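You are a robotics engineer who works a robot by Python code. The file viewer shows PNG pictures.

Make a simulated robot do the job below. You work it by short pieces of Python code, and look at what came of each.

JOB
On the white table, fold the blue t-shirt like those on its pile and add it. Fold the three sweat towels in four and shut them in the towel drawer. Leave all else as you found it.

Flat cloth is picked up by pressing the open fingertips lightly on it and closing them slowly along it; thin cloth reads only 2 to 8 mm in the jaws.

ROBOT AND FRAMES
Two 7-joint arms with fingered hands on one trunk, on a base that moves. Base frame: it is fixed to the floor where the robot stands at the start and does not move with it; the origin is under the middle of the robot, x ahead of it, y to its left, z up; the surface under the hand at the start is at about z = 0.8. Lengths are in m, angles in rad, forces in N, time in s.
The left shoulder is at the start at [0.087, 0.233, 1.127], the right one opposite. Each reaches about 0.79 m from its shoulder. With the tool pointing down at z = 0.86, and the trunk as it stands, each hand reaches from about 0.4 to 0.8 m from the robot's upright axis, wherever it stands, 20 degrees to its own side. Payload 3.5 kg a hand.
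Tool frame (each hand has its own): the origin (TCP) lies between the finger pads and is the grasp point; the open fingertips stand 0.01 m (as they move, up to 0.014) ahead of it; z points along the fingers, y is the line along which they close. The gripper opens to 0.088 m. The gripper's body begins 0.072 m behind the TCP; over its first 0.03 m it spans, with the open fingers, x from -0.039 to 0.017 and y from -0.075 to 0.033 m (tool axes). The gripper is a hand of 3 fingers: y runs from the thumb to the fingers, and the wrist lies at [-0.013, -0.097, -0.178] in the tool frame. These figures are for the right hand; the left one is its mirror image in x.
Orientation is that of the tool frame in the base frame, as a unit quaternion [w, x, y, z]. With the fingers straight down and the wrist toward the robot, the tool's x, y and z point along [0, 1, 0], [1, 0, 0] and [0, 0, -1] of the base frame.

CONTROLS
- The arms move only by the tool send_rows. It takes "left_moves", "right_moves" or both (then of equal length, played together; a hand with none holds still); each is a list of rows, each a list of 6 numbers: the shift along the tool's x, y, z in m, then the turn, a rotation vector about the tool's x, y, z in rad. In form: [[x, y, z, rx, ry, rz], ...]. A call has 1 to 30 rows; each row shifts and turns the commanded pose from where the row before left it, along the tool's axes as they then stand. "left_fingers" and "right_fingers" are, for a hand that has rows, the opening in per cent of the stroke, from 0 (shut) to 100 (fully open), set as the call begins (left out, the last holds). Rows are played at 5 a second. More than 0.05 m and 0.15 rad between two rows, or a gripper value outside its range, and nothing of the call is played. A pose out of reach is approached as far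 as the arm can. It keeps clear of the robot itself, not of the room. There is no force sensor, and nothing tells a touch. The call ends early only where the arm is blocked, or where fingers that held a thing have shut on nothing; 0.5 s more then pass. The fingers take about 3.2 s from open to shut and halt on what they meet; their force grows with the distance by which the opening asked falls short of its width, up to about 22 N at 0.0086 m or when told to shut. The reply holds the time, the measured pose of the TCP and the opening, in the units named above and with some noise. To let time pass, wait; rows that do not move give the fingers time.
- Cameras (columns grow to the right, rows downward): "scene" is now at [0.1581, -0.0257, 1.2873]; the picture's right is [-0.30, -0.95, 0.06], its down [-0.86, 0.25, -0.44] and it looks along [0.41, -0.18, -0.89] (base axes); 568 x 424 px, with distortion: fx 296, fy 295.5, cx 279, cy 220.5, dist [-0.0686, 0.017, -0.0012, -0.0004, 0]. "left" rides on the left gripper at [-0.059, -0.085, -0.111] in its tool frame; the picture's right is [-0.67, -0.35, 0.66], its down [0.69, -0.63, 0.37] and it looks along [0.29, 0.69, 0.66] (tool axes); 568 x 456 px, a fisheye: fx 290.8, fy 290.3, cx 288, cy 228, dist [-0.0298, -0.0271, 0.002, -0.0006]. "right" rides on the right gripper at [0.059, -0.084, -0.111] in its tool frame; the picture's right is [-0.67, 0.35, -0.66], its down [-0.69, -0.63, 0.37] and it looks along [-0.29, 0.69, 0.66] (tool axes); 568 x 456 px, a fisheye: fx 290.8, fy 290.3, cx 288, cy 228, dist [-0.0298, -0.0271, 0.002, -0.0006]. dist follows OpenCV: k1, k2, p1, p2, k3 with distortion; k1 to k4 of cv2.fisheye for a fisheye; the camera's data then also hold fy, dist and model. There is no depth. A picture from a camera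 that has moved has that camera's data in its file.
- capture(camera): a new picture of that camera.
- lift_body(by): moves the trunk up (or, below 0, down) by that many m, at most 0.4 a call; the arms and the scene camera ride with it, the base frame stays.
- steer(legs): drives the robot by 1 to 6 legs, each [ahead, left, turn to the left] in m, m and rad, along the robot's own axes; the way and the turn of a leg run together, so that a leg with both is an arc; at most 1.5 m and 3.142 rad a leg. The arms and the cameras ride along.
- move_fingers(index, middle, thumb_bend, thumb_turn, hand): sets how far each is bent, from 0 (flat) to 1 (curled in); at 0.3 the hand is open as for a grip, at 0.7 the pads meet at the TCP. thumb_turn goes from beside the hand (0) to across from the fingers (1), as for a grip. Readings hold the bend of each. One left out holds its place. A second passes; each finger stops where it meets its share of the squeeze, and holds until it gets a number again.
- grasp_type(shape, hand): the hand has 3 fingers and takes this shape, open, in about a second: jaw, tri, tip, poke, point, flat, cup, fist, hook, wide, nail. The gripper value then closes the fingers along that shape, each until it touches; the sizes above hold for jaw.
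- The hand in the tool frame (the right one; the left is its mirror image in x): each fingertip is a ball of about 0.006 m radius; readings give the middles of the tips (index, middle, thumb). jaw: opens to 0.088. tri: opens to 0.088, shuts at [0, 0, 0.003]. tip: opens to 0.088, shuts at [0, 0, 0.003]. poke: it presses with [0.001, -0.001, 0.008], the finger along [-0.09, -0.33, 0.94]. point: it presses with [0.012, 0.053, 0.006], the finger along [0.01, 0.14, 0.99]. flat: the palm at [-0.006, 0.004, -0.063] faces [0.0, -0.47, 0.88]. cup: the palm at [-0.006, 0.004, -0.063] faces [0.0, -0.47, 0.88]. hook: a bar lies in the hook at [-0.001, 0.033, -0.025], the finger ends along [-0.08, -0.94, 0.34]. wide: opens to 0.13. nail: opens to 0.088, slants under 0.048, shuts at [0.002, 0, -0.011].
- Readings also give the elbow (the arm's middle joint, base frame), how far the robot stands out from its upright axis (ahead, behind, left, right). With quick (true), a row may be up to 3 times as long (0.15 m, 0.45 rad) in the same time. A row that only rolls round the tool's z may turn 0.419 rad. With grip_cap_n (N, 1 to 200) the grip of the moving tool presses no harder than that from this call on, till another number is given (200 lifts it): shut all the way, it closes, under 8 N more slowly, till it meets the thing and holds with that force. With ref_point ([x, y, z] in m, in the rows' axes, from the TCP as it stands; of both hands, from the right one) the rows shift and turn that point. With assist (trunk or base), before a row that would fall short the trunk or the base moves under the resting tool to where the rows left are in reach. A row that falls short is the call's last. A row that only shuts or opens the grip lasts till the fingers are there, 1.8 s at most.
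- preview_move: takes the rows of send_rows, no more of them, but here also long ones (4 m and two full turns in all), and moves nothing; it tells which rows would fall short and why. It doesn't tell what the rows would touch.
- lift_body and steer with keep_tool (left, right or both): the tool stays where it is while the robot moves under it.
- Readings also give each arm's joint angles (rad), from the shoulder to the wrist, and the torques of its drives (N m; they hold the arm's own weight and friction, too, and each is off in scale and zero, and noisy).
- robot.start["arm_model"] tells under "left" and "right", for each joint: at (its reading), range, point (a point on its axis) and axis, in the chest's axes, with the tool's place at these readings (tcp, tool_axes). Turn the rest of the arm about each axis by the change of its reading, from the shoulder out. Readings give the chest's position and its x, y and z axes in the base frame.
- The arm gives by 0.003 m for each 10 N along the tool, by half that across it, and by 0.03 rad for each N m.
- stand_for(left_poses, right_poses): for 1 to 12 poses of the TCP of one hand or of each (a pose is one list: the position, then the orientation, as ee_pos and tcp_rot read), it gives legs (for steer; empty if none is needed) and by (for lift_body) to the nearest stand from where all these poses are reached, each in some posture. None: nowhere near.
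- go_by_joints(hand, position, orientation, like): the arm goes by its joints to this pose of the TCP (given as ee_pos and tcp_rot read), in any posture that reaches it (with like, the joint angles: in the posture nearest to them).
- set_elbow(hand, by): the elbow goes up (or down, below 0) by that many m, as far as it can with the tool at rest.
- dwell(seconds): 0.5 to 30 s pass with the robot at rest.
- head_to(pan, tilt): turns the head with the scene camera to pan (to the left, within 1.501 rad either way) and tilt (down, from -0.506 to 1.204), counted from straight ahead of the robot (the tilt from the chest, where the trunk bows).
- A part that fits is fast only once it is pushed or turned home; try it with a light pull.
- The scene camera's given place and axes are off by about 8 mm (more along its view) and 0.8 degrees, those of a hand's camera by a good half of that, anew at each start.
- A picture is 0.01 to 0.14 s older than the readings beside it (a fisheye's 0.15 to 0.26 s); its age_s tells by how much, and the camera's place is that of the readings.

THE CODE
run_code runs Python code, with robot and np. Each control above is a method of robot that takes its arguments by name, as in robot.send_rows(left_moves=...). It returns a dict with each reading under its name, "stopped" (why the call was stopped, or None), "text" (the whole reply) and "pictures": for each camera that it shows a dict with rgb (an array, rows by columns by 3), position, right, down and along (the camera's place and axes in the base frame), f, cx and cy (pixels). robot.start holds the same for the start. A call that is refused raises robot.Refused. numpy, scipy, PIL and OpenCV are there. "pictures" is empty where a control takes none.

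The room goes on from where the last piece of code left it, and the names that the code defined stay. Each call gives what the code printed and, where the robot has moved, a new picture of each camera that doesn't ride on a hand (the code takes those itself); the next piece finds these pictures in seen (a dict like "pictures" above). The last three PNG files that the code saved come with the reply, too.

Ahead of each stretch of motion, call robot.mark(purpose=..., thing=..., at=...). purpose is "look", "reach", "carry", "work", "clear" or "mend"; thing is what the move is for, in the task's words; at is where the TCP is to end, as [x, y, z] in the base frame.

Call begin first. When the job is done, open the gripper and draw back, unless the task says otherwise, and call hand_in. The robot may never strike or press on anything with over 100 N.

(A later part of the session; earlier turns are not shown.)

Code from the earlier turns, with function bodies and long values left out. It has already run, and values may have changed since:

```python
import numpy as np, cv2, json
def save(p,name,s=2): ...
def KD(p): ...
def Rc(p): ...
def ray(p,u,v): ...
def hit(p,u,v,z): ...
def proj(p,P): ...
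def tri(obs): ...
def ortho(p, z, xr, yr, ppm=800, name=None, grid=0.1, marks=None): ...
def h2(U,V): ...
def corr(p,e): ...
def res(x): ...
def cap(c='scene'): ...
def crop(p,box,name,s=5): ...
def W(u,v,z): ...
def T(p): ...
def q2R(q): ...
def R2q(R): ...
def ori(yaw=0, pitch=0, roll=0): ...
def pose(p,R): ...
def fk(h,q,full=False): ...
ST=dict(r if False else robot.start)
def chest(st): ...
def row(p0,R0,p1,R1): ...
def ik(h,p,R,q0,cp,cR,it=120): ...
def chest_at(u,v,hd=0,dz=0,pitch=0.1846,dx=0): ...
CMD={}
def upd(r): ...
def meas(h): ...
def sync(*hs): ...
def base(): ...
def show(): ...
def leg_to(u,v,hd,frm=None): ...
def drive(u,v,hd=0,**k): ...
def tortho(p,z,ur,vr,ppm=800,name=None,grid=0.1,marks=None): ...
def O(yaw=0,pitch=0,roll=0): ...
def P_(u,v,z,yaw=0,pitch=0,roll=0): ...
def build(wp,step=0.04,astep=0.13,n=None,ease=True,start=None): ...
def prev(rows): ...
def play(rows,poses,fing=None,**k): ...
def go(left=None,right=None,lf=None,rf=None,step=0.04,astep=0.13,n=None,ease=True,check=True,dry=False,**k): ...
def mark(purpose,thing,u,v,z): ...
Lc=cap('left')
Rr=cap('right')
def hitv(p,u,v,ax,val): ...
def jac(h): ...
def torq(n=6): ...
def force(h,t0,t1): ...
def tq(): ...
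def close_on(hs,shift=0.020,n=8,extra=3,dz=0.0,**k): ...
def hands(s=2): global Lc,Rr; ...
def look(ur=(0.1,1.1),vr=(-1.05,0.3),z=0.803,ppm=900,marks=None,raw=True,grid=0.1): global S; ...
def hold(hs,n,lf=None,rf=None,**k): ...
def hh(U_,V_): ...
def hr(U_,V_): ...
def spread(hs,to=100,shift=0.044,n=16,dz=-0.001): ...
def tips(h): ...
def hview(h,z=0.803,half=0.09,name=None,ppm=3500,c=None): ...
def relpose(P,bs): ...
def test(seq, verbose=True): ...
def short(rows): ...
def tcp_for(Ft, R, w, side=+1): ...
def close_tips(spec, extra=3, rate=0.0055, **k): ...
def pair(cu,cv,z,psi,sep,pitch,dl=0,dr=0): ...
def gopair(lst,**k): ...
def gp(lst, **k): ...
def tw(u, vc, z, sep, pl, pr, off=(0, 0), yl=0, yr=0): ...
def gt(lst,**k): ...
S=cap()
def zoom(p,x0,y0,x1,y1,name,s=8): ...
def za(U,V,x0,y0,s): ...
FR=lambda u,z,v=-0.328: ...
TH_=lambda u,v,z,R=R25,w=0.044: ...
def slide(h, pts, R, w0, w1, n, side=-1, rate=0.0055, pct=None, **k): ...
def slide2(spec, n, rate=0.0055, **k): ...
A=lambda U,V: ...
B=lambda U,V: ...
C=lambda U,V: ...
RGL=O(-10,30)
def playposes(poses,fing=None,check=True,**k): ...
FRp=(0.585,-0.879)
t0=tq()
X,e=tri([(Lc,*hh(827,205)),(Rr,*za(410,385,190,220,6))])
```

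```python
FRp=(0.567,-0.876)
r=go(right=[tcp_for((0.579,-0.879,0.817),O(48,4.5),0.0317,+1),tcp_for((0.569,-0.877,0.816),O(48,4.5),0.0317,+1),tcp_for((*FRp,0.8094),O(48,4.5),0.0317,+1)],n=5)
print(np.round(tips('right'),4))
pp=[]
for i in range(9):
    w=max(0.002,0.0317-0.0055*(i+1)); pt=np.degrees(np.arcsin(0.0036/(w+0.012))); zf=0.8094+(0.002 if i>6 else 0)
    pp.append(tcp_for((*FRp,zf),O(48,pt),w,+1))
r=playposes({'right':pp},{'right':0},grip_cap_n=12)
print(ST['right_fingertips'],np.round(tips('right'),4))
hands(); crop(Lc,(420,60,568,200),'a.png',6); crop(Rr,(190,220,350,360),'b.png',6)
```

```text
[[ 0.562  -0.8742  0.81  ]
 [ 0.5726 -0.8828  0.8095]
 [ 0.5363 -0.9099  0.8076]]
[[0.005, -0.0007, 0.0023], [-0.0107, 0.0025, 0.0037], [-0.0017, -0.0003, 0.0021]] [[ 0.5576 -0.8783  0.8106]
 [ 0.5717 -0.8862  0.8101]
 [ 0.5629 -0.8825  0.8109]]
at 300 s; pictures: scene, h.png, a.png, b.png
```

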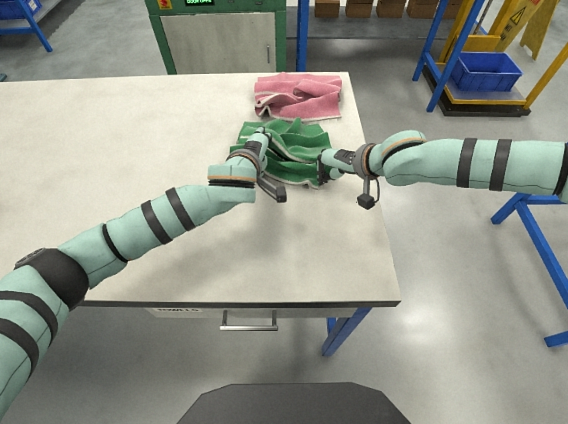

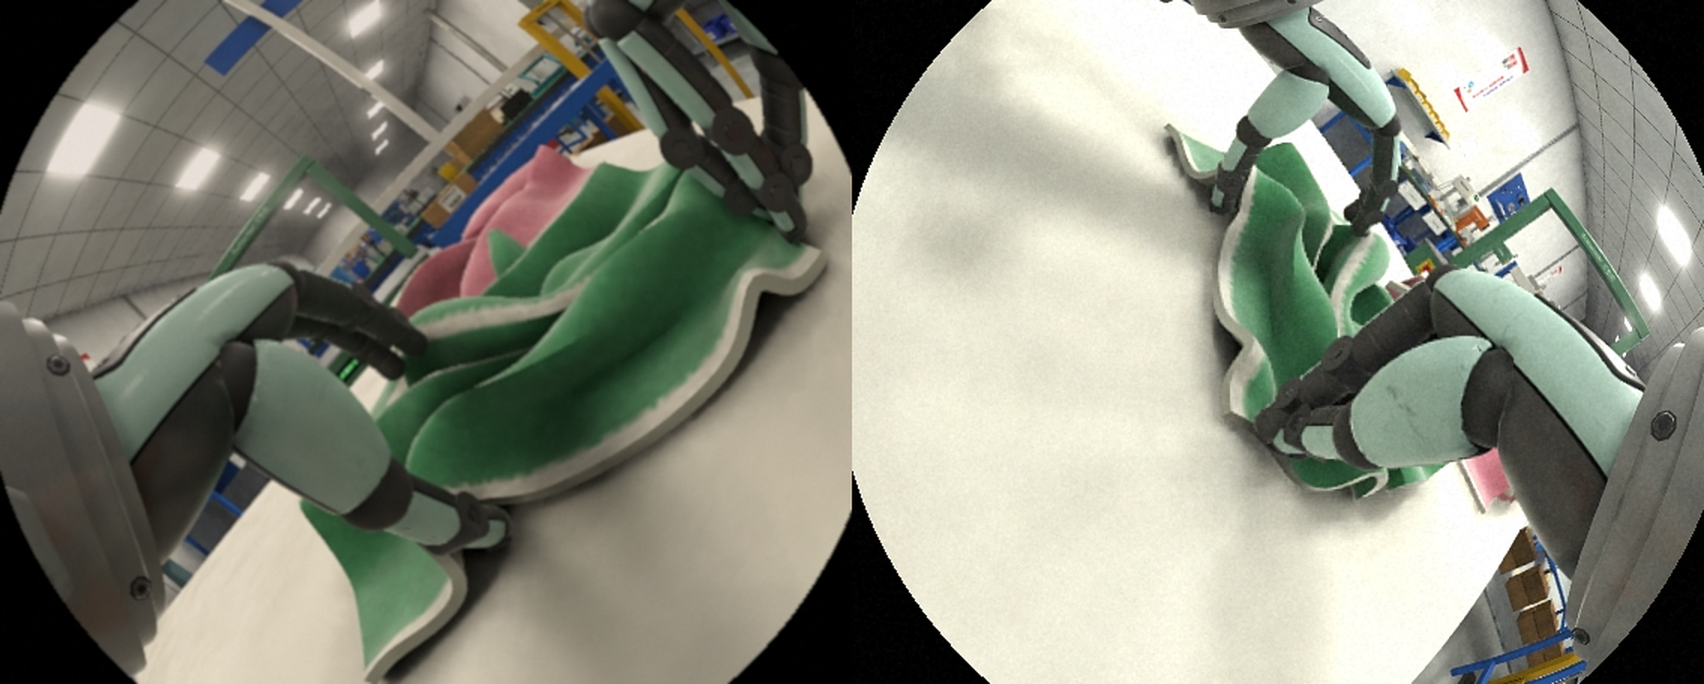

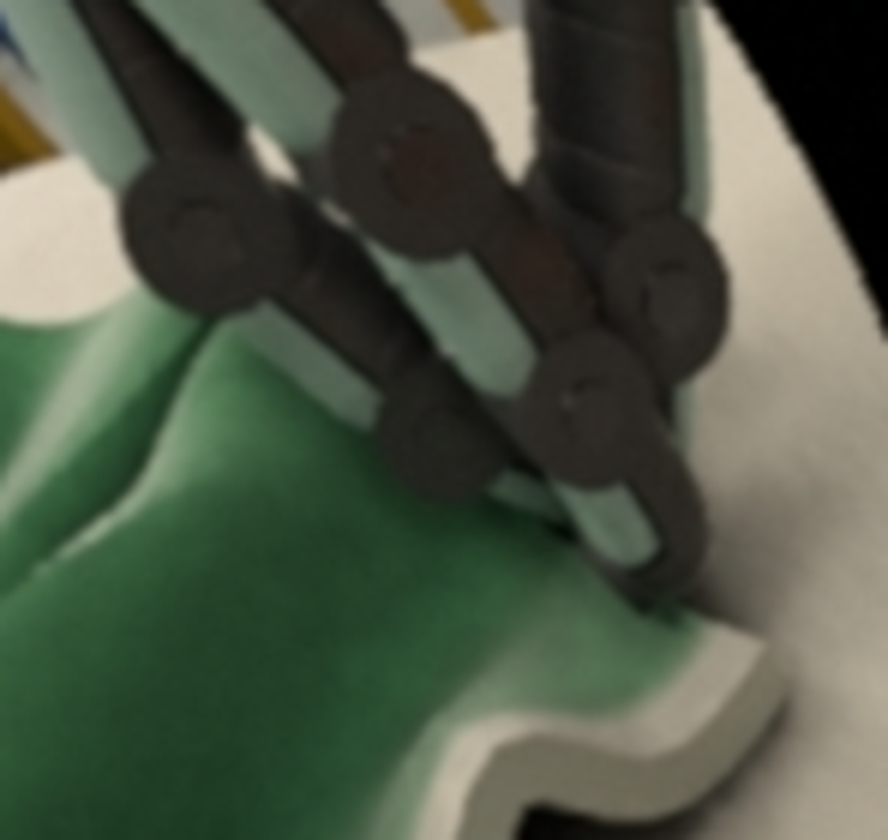

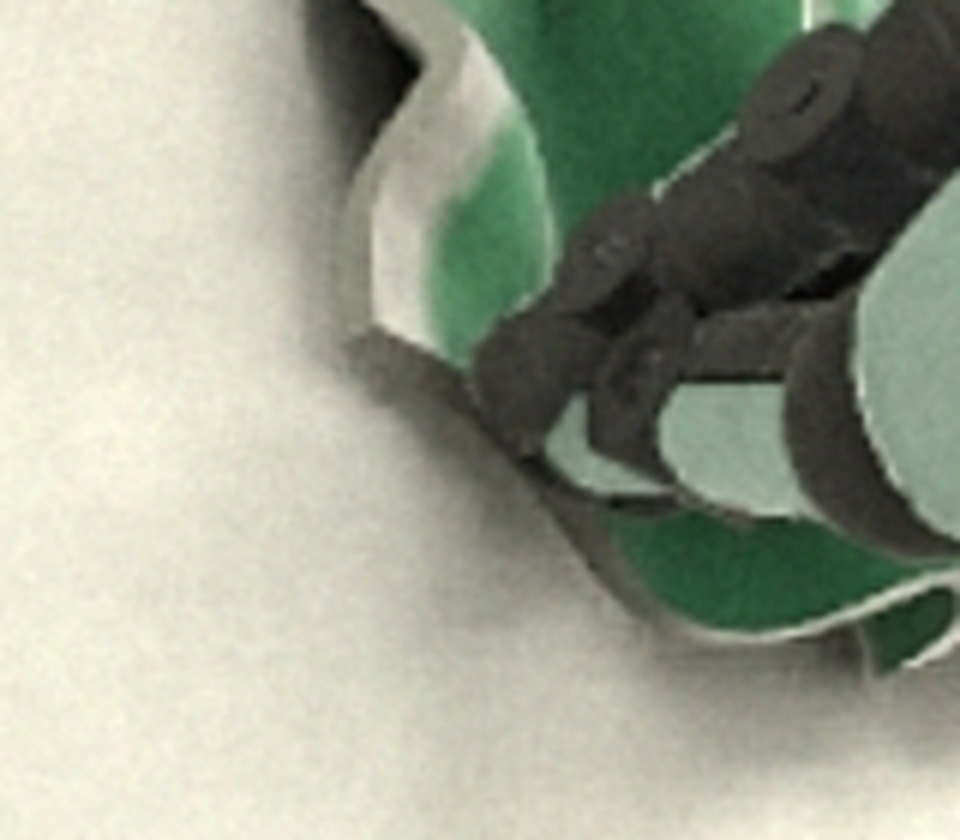

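```python
for n,a,b in [('corner',za(765,645,420,60,6),za(378,327,190,220,6)),('archTop',za(545,735,420,60,6),za(468,30,190,220,6)),('archIn',za(535,808,420,60,6),za(420,68,190,220,6))]:
    X,e=tri([(Lc,*a),(Rr,*b)]); print(n,T(X).round(4),np.round(e,4))
tortho(Lc,0.806,(0.52,0.66),(-0.93,-0.66),4000,'a.png',0.01,marks=tips('left'))
look(ur=(0.52,0.66),vr=(-0.95,-0.66),ppm=4000,z=0.808,raw=False,grid=0.01)
```

```text
corner [ 0.5466 -0.8749  0.8061] [0.0006 0.0006]
archTop [ 0.552  -0.8524  0.8192] [0.0009 0.0009]
archIn [ 0.555  -0.8512  0.8121] [0.0003 0.0003]
at 300 s; pictures: a.png, o.png
```

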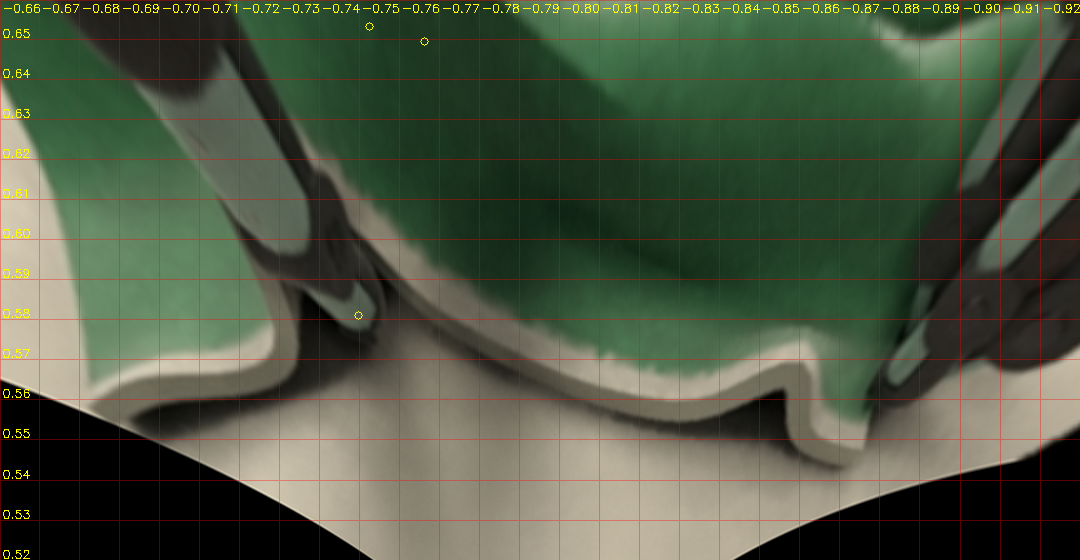

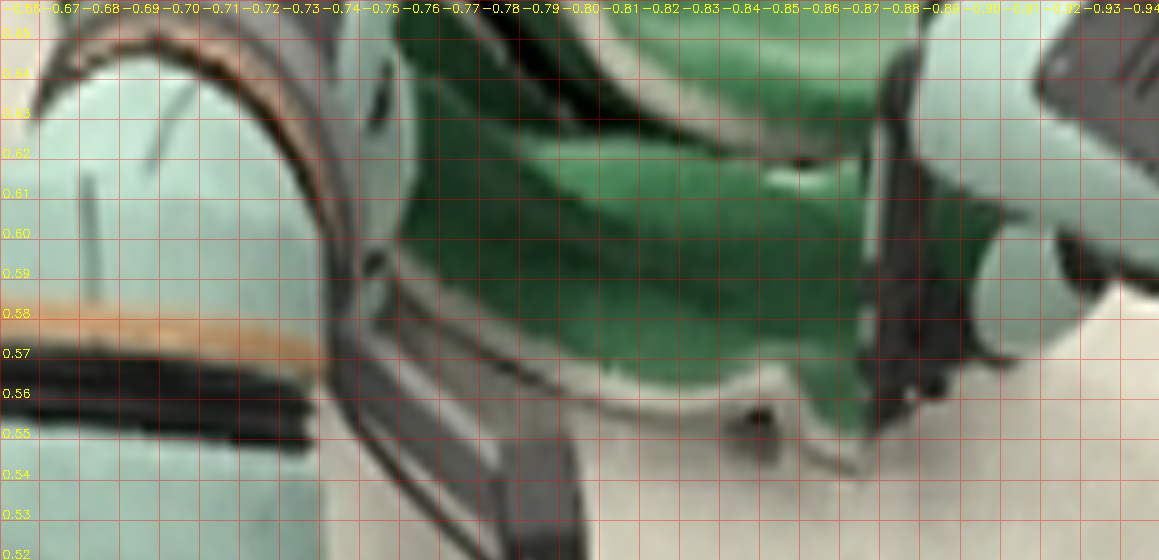

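```python
RGR=O(25,30)
mark('mend','green towel',0.565,-0.848,0.82)
r=go(right=[tcp_for((0.563,-0.888,0.820),O(48,14),0.004,-1),tcp_for((0.545,-0.885,0.832),O(40,20),0.02,-1),tcp_for((0.530,-0.862,0.824),O(28,28),0.026,-1),tcp_for((0.535,-0.855,0.8085),RGR,0.026,-1)],rf=30,n=10)
print(np.round(tips('right'),4))
hands(); crop(Lc,(420,90,568,260),'a.png',6); crop(Rr,(190,220,350,360),'b.png',6)
```

```text
[[ 0.5619 -0.8357  0.827 ]
 [ 0.5673 -0.8492  0.8272]
 [ 0.5336 -0.8548  0.808 ]]
at 303 s; pictures: scene, h.png, a.png, b.png
```

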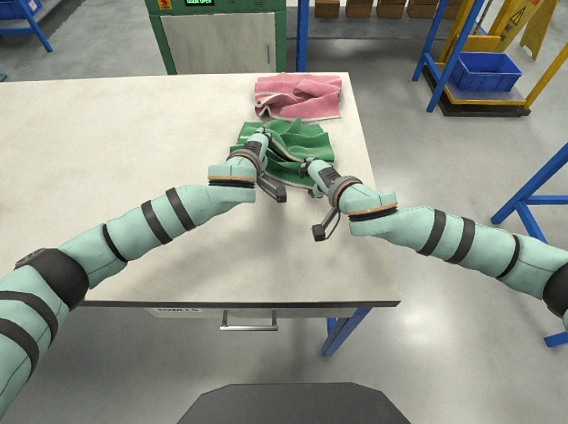

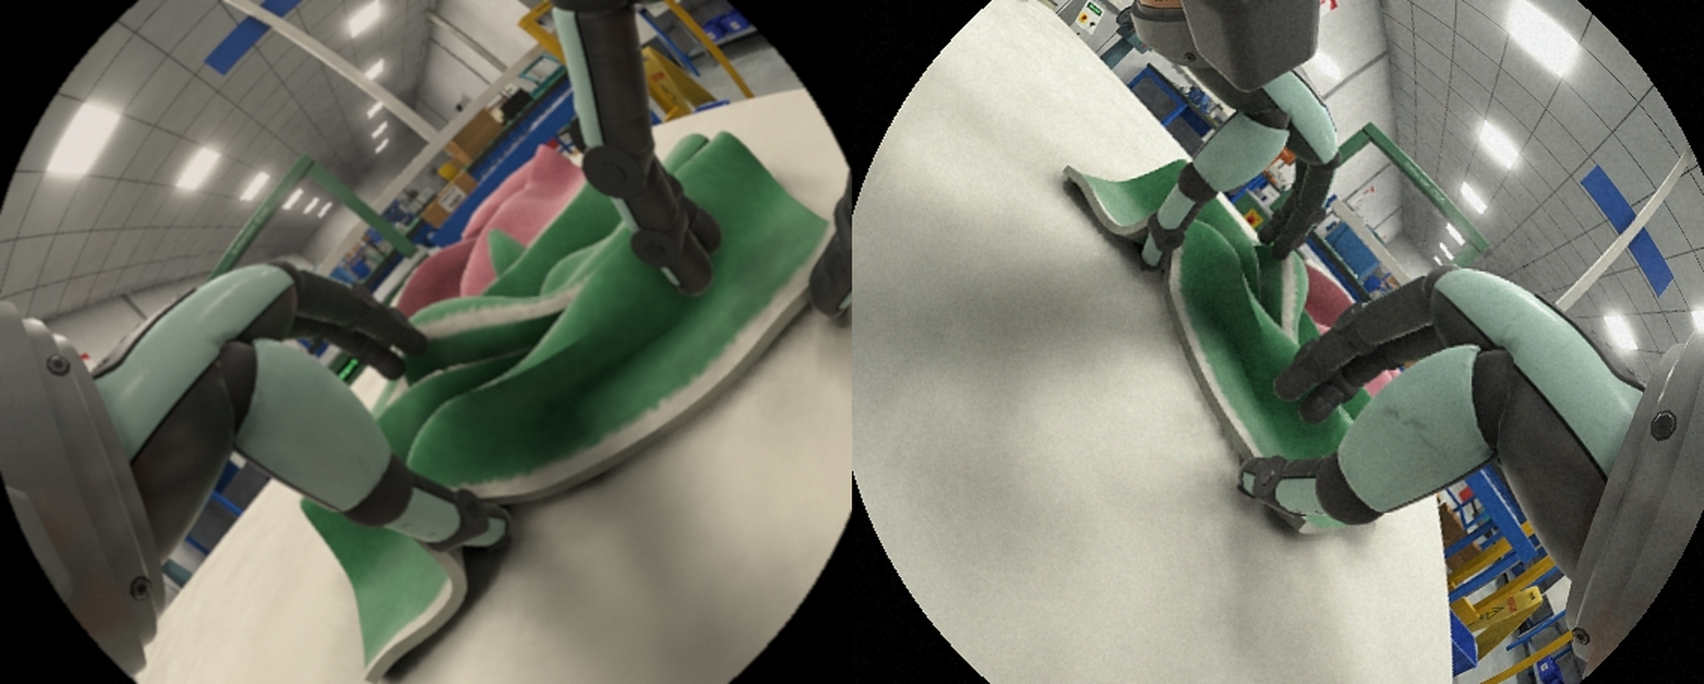

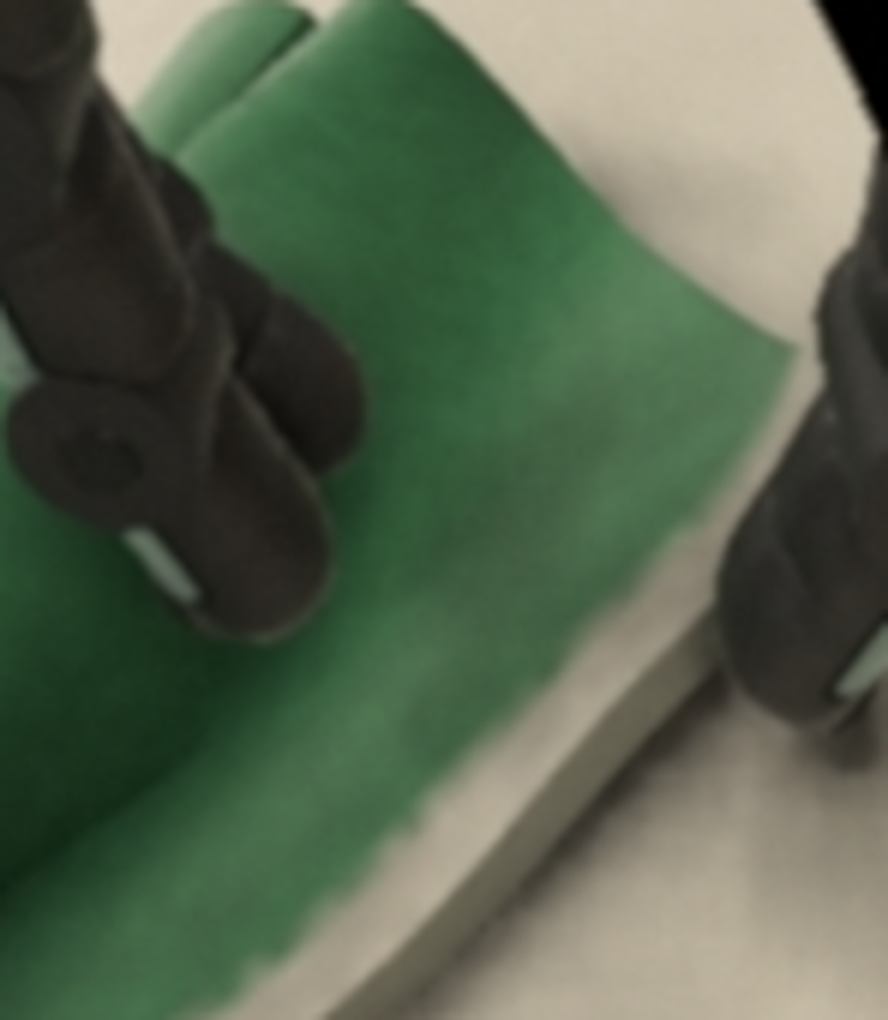

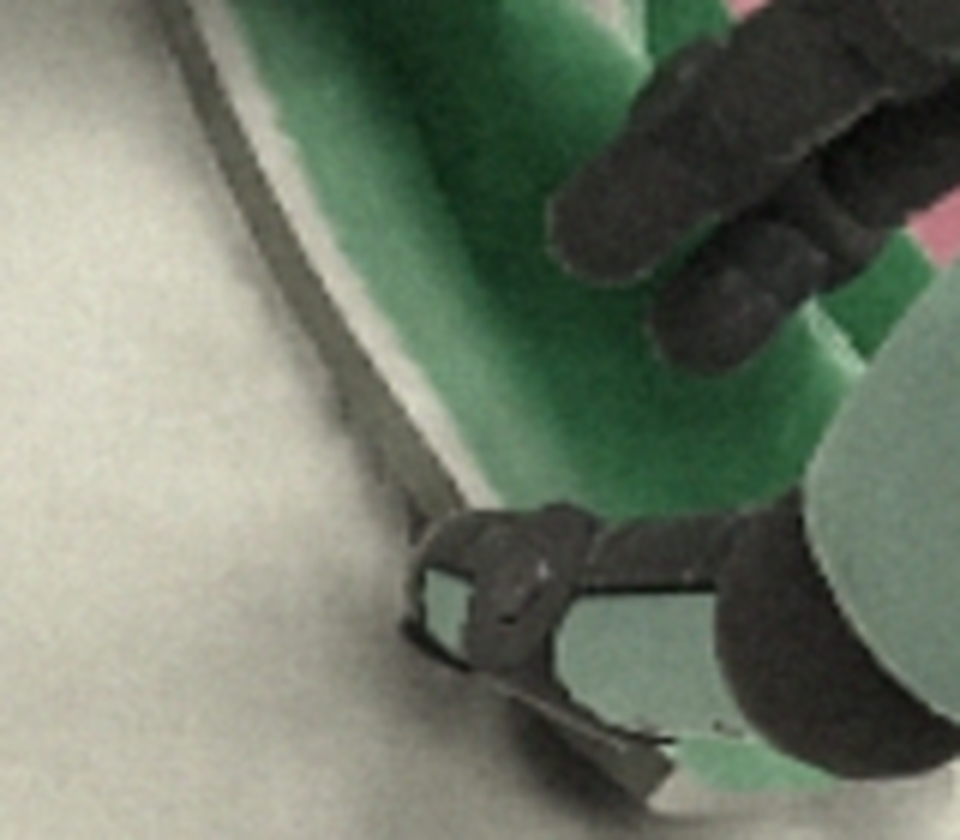

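```python
mark('reach','green towel',0.59,-0.75,0.815)
n=15; w0=0.07
ppL=[tcp_for(np.array((0.582,-0.750,0.8068))+np.array((0.006,0.001,0.003))*min(1,(i+1)/10),RGL,max(0.002,w0-0.0055*(i+1)),-1) for i in range(n)]
ppR=[tcp_for(np.array((0.535,-0.855,0.8085))+np.array((-0.04,-0.012,0.006))*min(1,(i+1)/8),RGR,min(0.05,0.026+0.0055*(i+1)),-1) for i in range(n)]
r=playposes({'left':ppL,'right':ppR},{'left':0,'right':57},grip_cap_n=12)
print(ST['left_gripper_width'],ST['left_fingertips'])
if ST['left_fingertips'][2][1]<-0.008:
    r=go(left=[P_(0.585,-0.748,0.85,-15,25),P_(0.575,-0.745,0.895,-25,20)],step=0.02)
hands(); look(ur=(0.45,0.80),vr=(-1.0,-0.6),ppm=2500,z=0.808,raw=True,grid=0.02)
```

```text
0.0007 [[-0.0043, 0.0063, 0.0041], [0.0108, 0.005, 0.0048], [0.0005, -0.0146, 0.0024]]
at 308 s; pictures: scene, h.png, s.png, o.png
```

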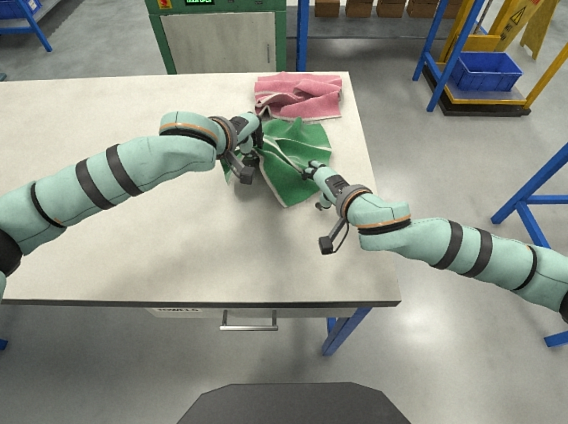

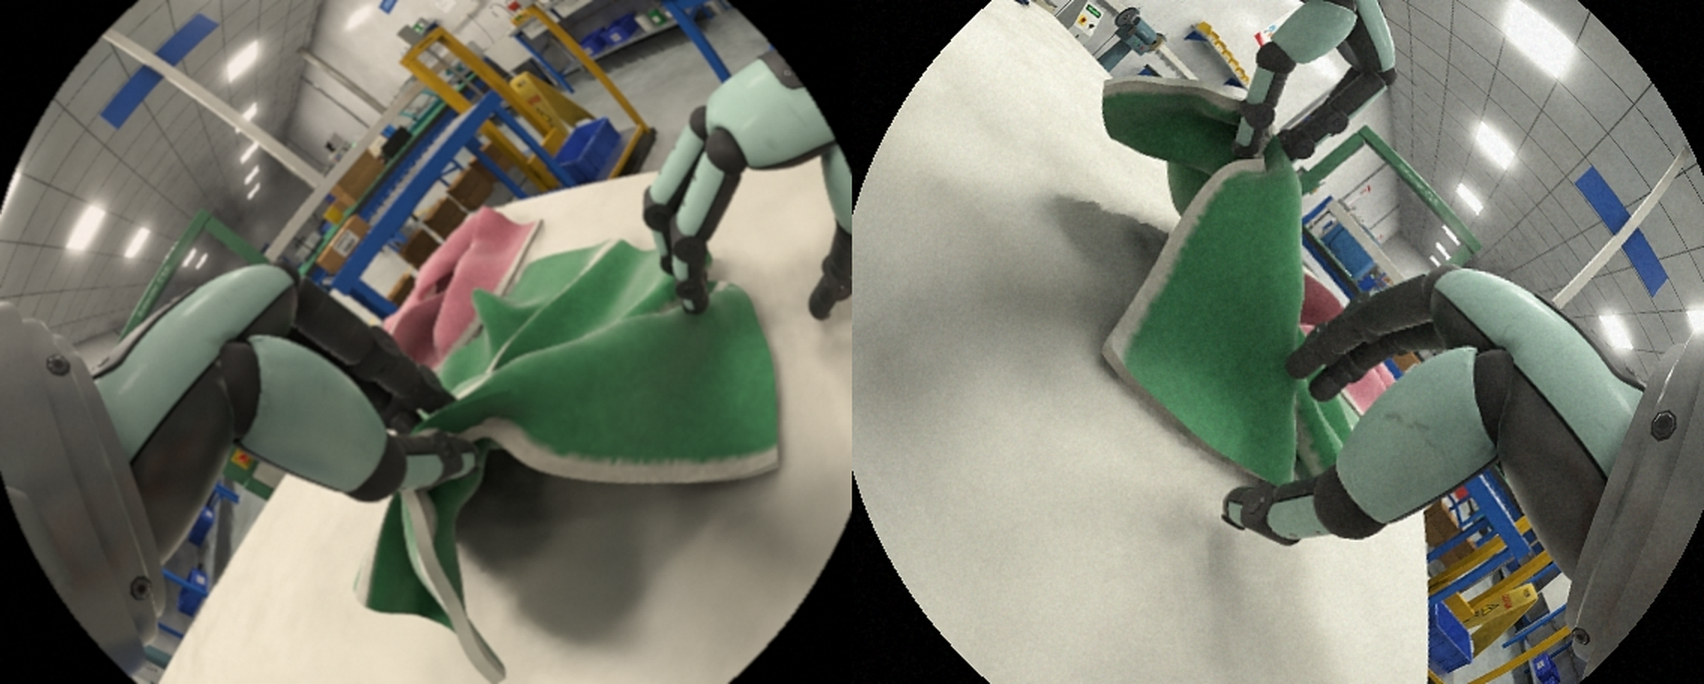

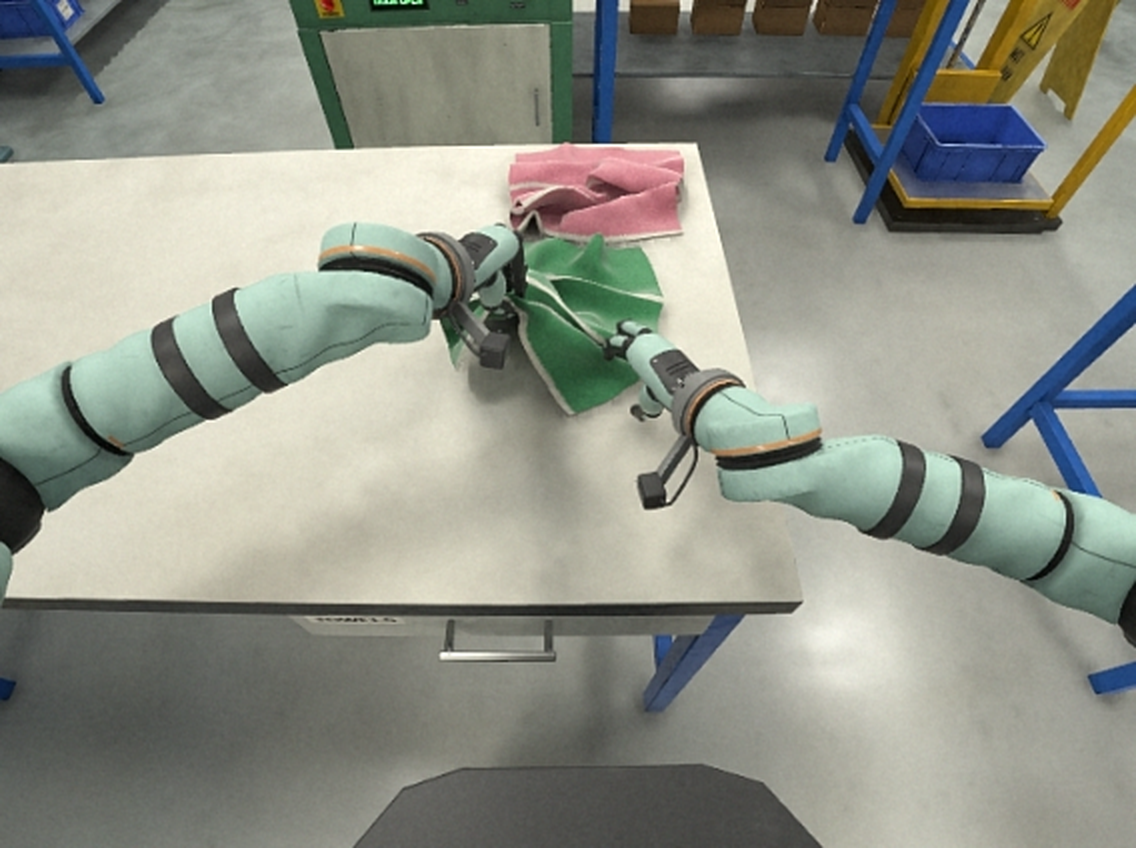

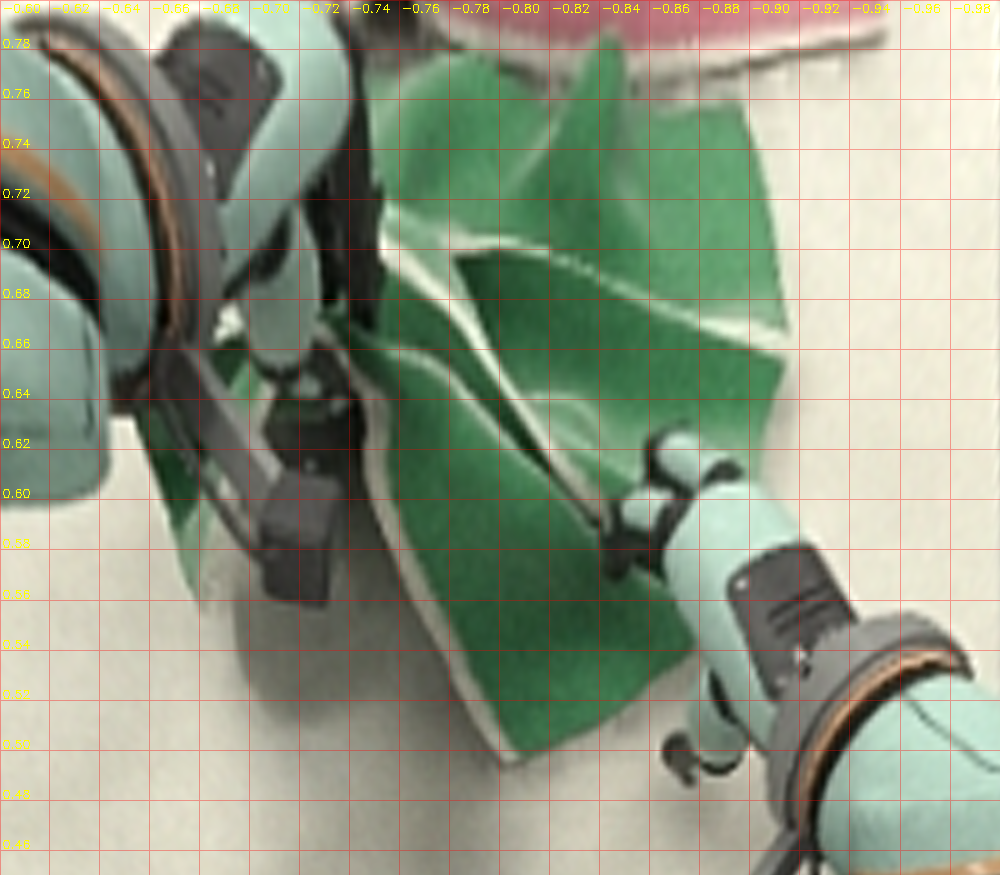

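```python
mark('reach','green towel',0.49,-0.77,0.84)
Lw=[P_(0.555,-0.70,0.895,-22,20),P_(0.525,-0.635,0.895,-15,20)]
Rw=[tcp_for((0.465,-0.85,0.825),O(22,30),0.05,-1),tcp_for((0.455,-0.80,0.820),O(18,30),0.05,-1)]
r=go(left=Lw,right=Rw,step=0.02)
show(); hands(); look(ur=(0.40,0.80),vr=(-0.95,-0.5),ppm=2400,z=0.808,raw=True,grid=0.02)
```

```text
t 310.9 base [-0.028 -0.81 ] 0.01 chest [ 0.001 -0.806  1.115] pitch 0.183
  left [ 0.5242 -0.6344  0.8945] cmd [ 0.525 -0.635  0.895] w 0.0 z [ 0.33 -0.09 -0.94] y [ 0.91 -0.24  0.35] elb [ 0.22 -0.34  1.02] q [ 0.89  1.08 -0.81  2.12  0.75 -1.21  1.39]
  right [ 0.4777 -0.7924  0.8382] cmd [ 0.4791 -0.7922  0.8381] w 0.0509 z [ 0.48  0.15 -0.86] y [0.82 0.27 0.5 ] elb [ 0.24 -1.13  0.89] q [ 0.79  0.49 -1.    2.02  0.18 -1.47  1.55]
at 311 s; pictures: scene, h.png, s.png, o.png
```

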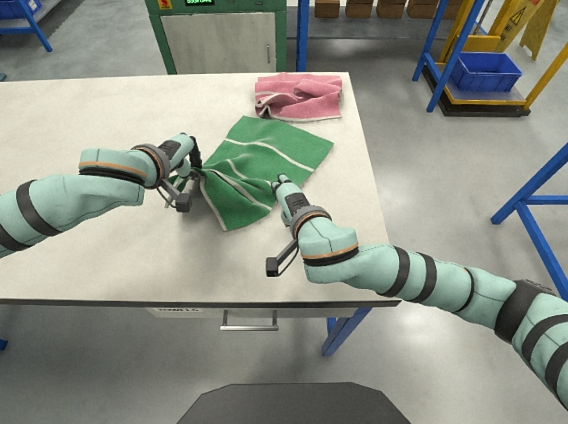

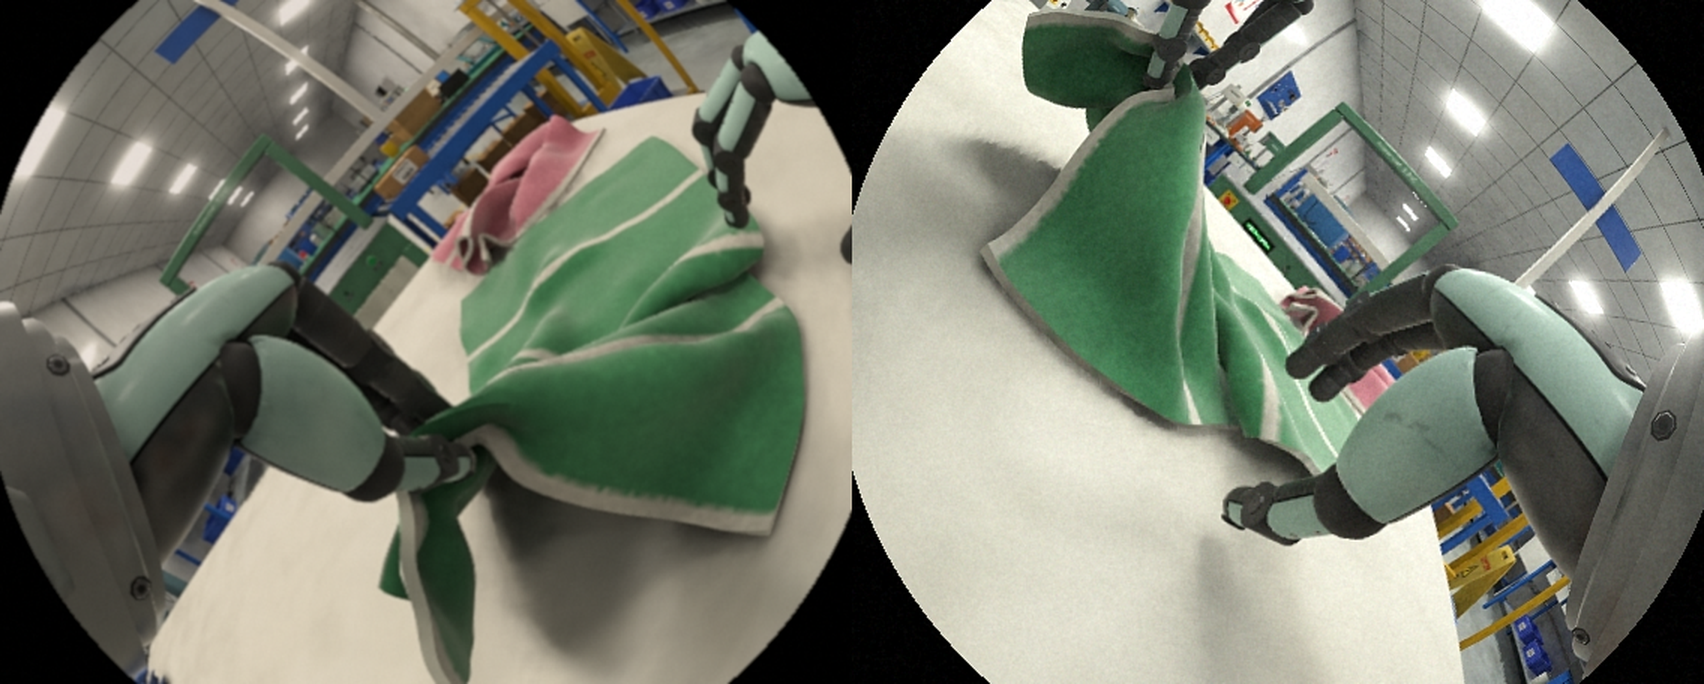

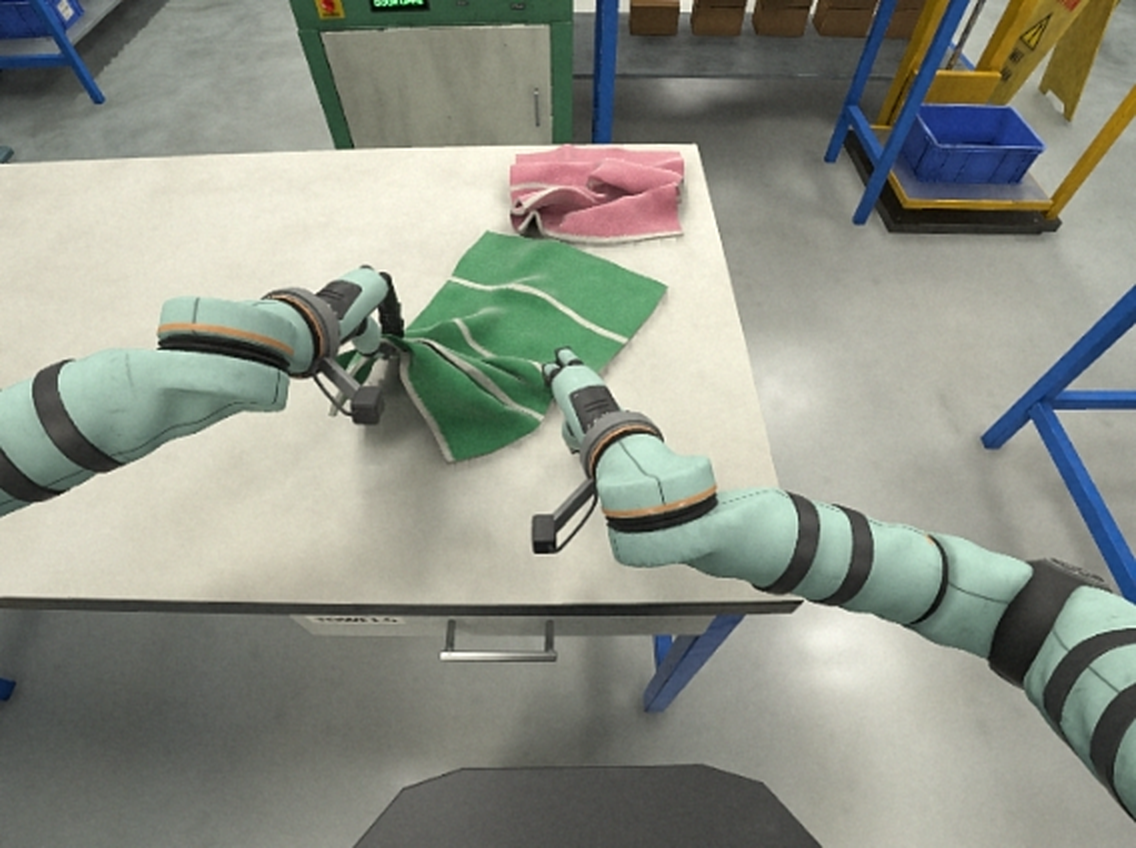

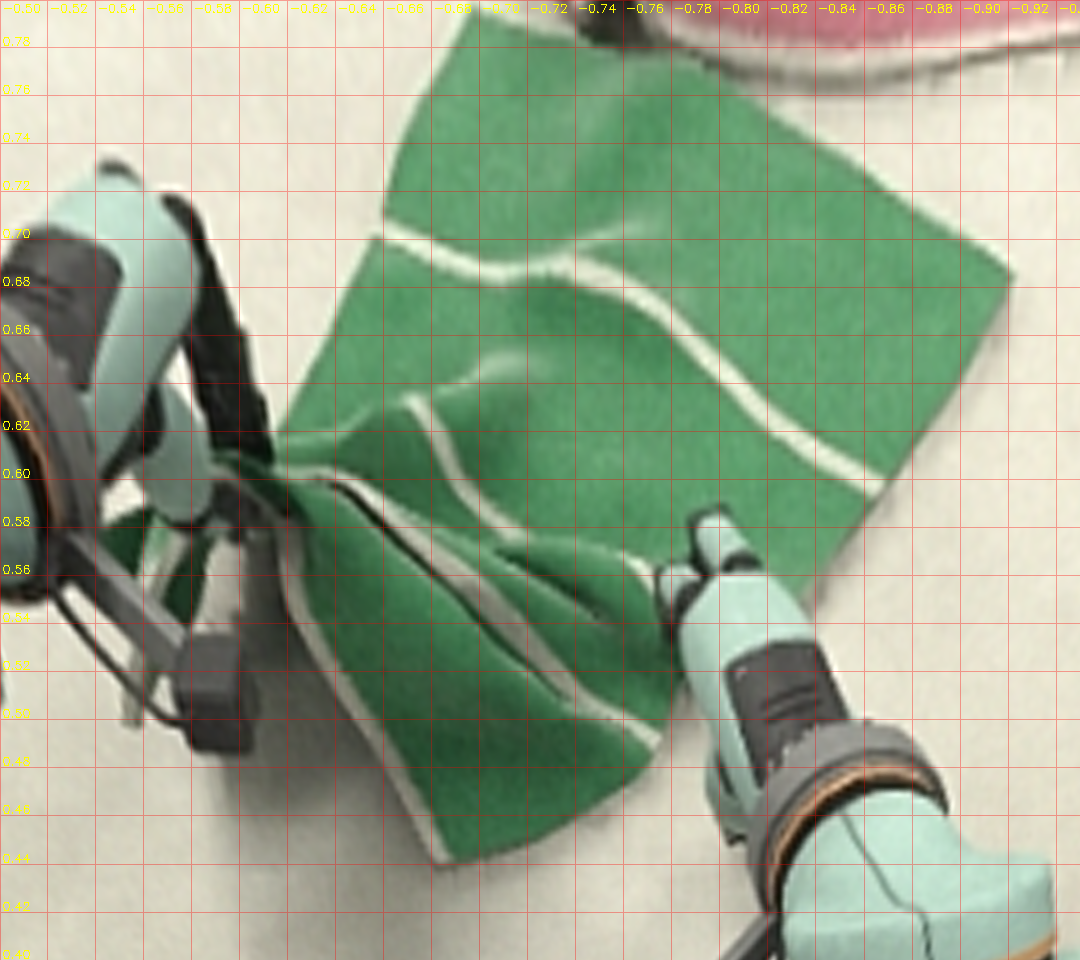

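```python
X,e=tri([(Lc,*hh(770,533)),(Rr,*hr(984,249)),(S,*h2(452,462))]); print(T(X).round(4),np.round(e,4))
mark('mend','green towel',0.555,-0.745,0.825)
TT=lambda u,v,z,yaw,pt,w=0.05:tcp_for((u,v,z),O(yaw,pt),w,-1)
Rw=[TT(0.440,-0.765,0.850,8,28),TT(0.450,-0.712,0.845,-8,26),TT(0.457,-0.702,0.818,-10,26)]
r=go(right=Rw,step=0.025)
t0=tq()
r=go(right=[TT(0.457,-0.702,0.8092,-10,26)],n=2)
print(force('right',t0,tq()).round(1),np.round(tips('right'),4))
hands()
```

```text
[ 0.4379 -0.6834  0.8068] [0.0021 0.0016 0.0035]
[-3.4 -0.1  3.1] [[ 0.5106 -0.7068  0.8366]
 [ 0.5088 -0.7202  0.8362]
 [ 0.455  -0.7022  0.8102]]
at 314 s; pictures: scene, h.png
```

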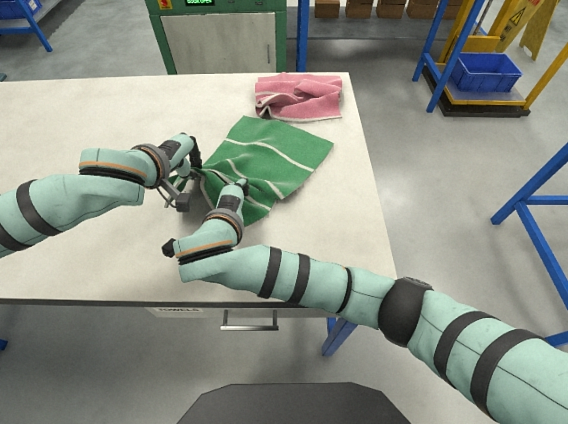

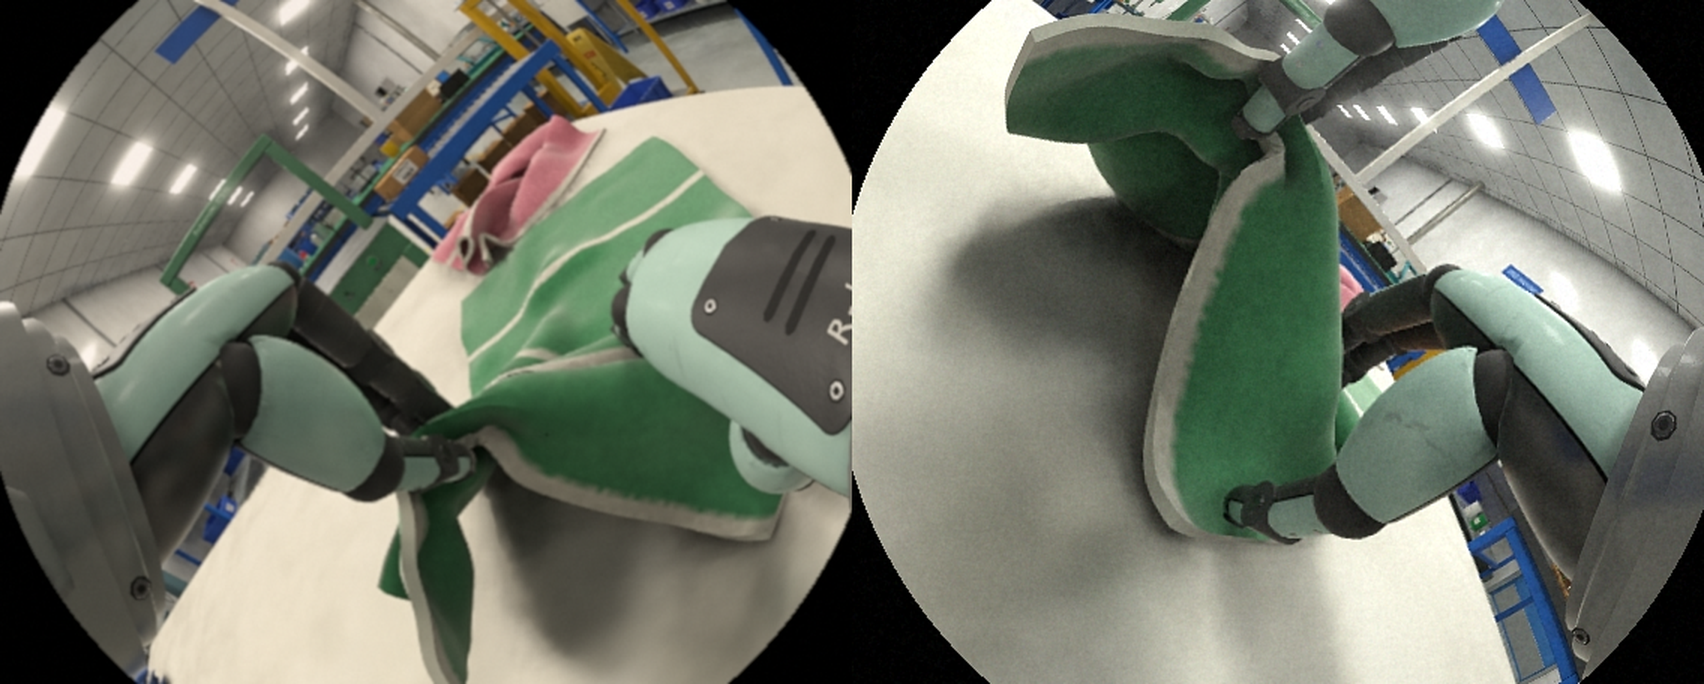

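```python
r=go(right=[TT(0.492,-0.732,0.8090,5,26),TT(0.535,-0.744,0.8090,20,26)],left=[P_(0.521,-0.632,0.887,-12,20),P_(0.515,-0.627,0.878,-10,20)],n=9)
print(force('right',t0,tq()).round(1),np.round(tips('right'),4))
hands(); look(ur=(0.40,0.80),vr=(-0.95,-0.5),ppm=2400,z=0.808,raw=False,grid=0.02)
```

```text
[-5.8  1.4 -1. ] [[ 0.5793 -0.7224  0.8336]
 [ 0.5833 -0.7357  0.8334]
 [ 0.5413 -0.741   0.814 ]]
at 317 s; pictures: scene, h.png, o.png
```

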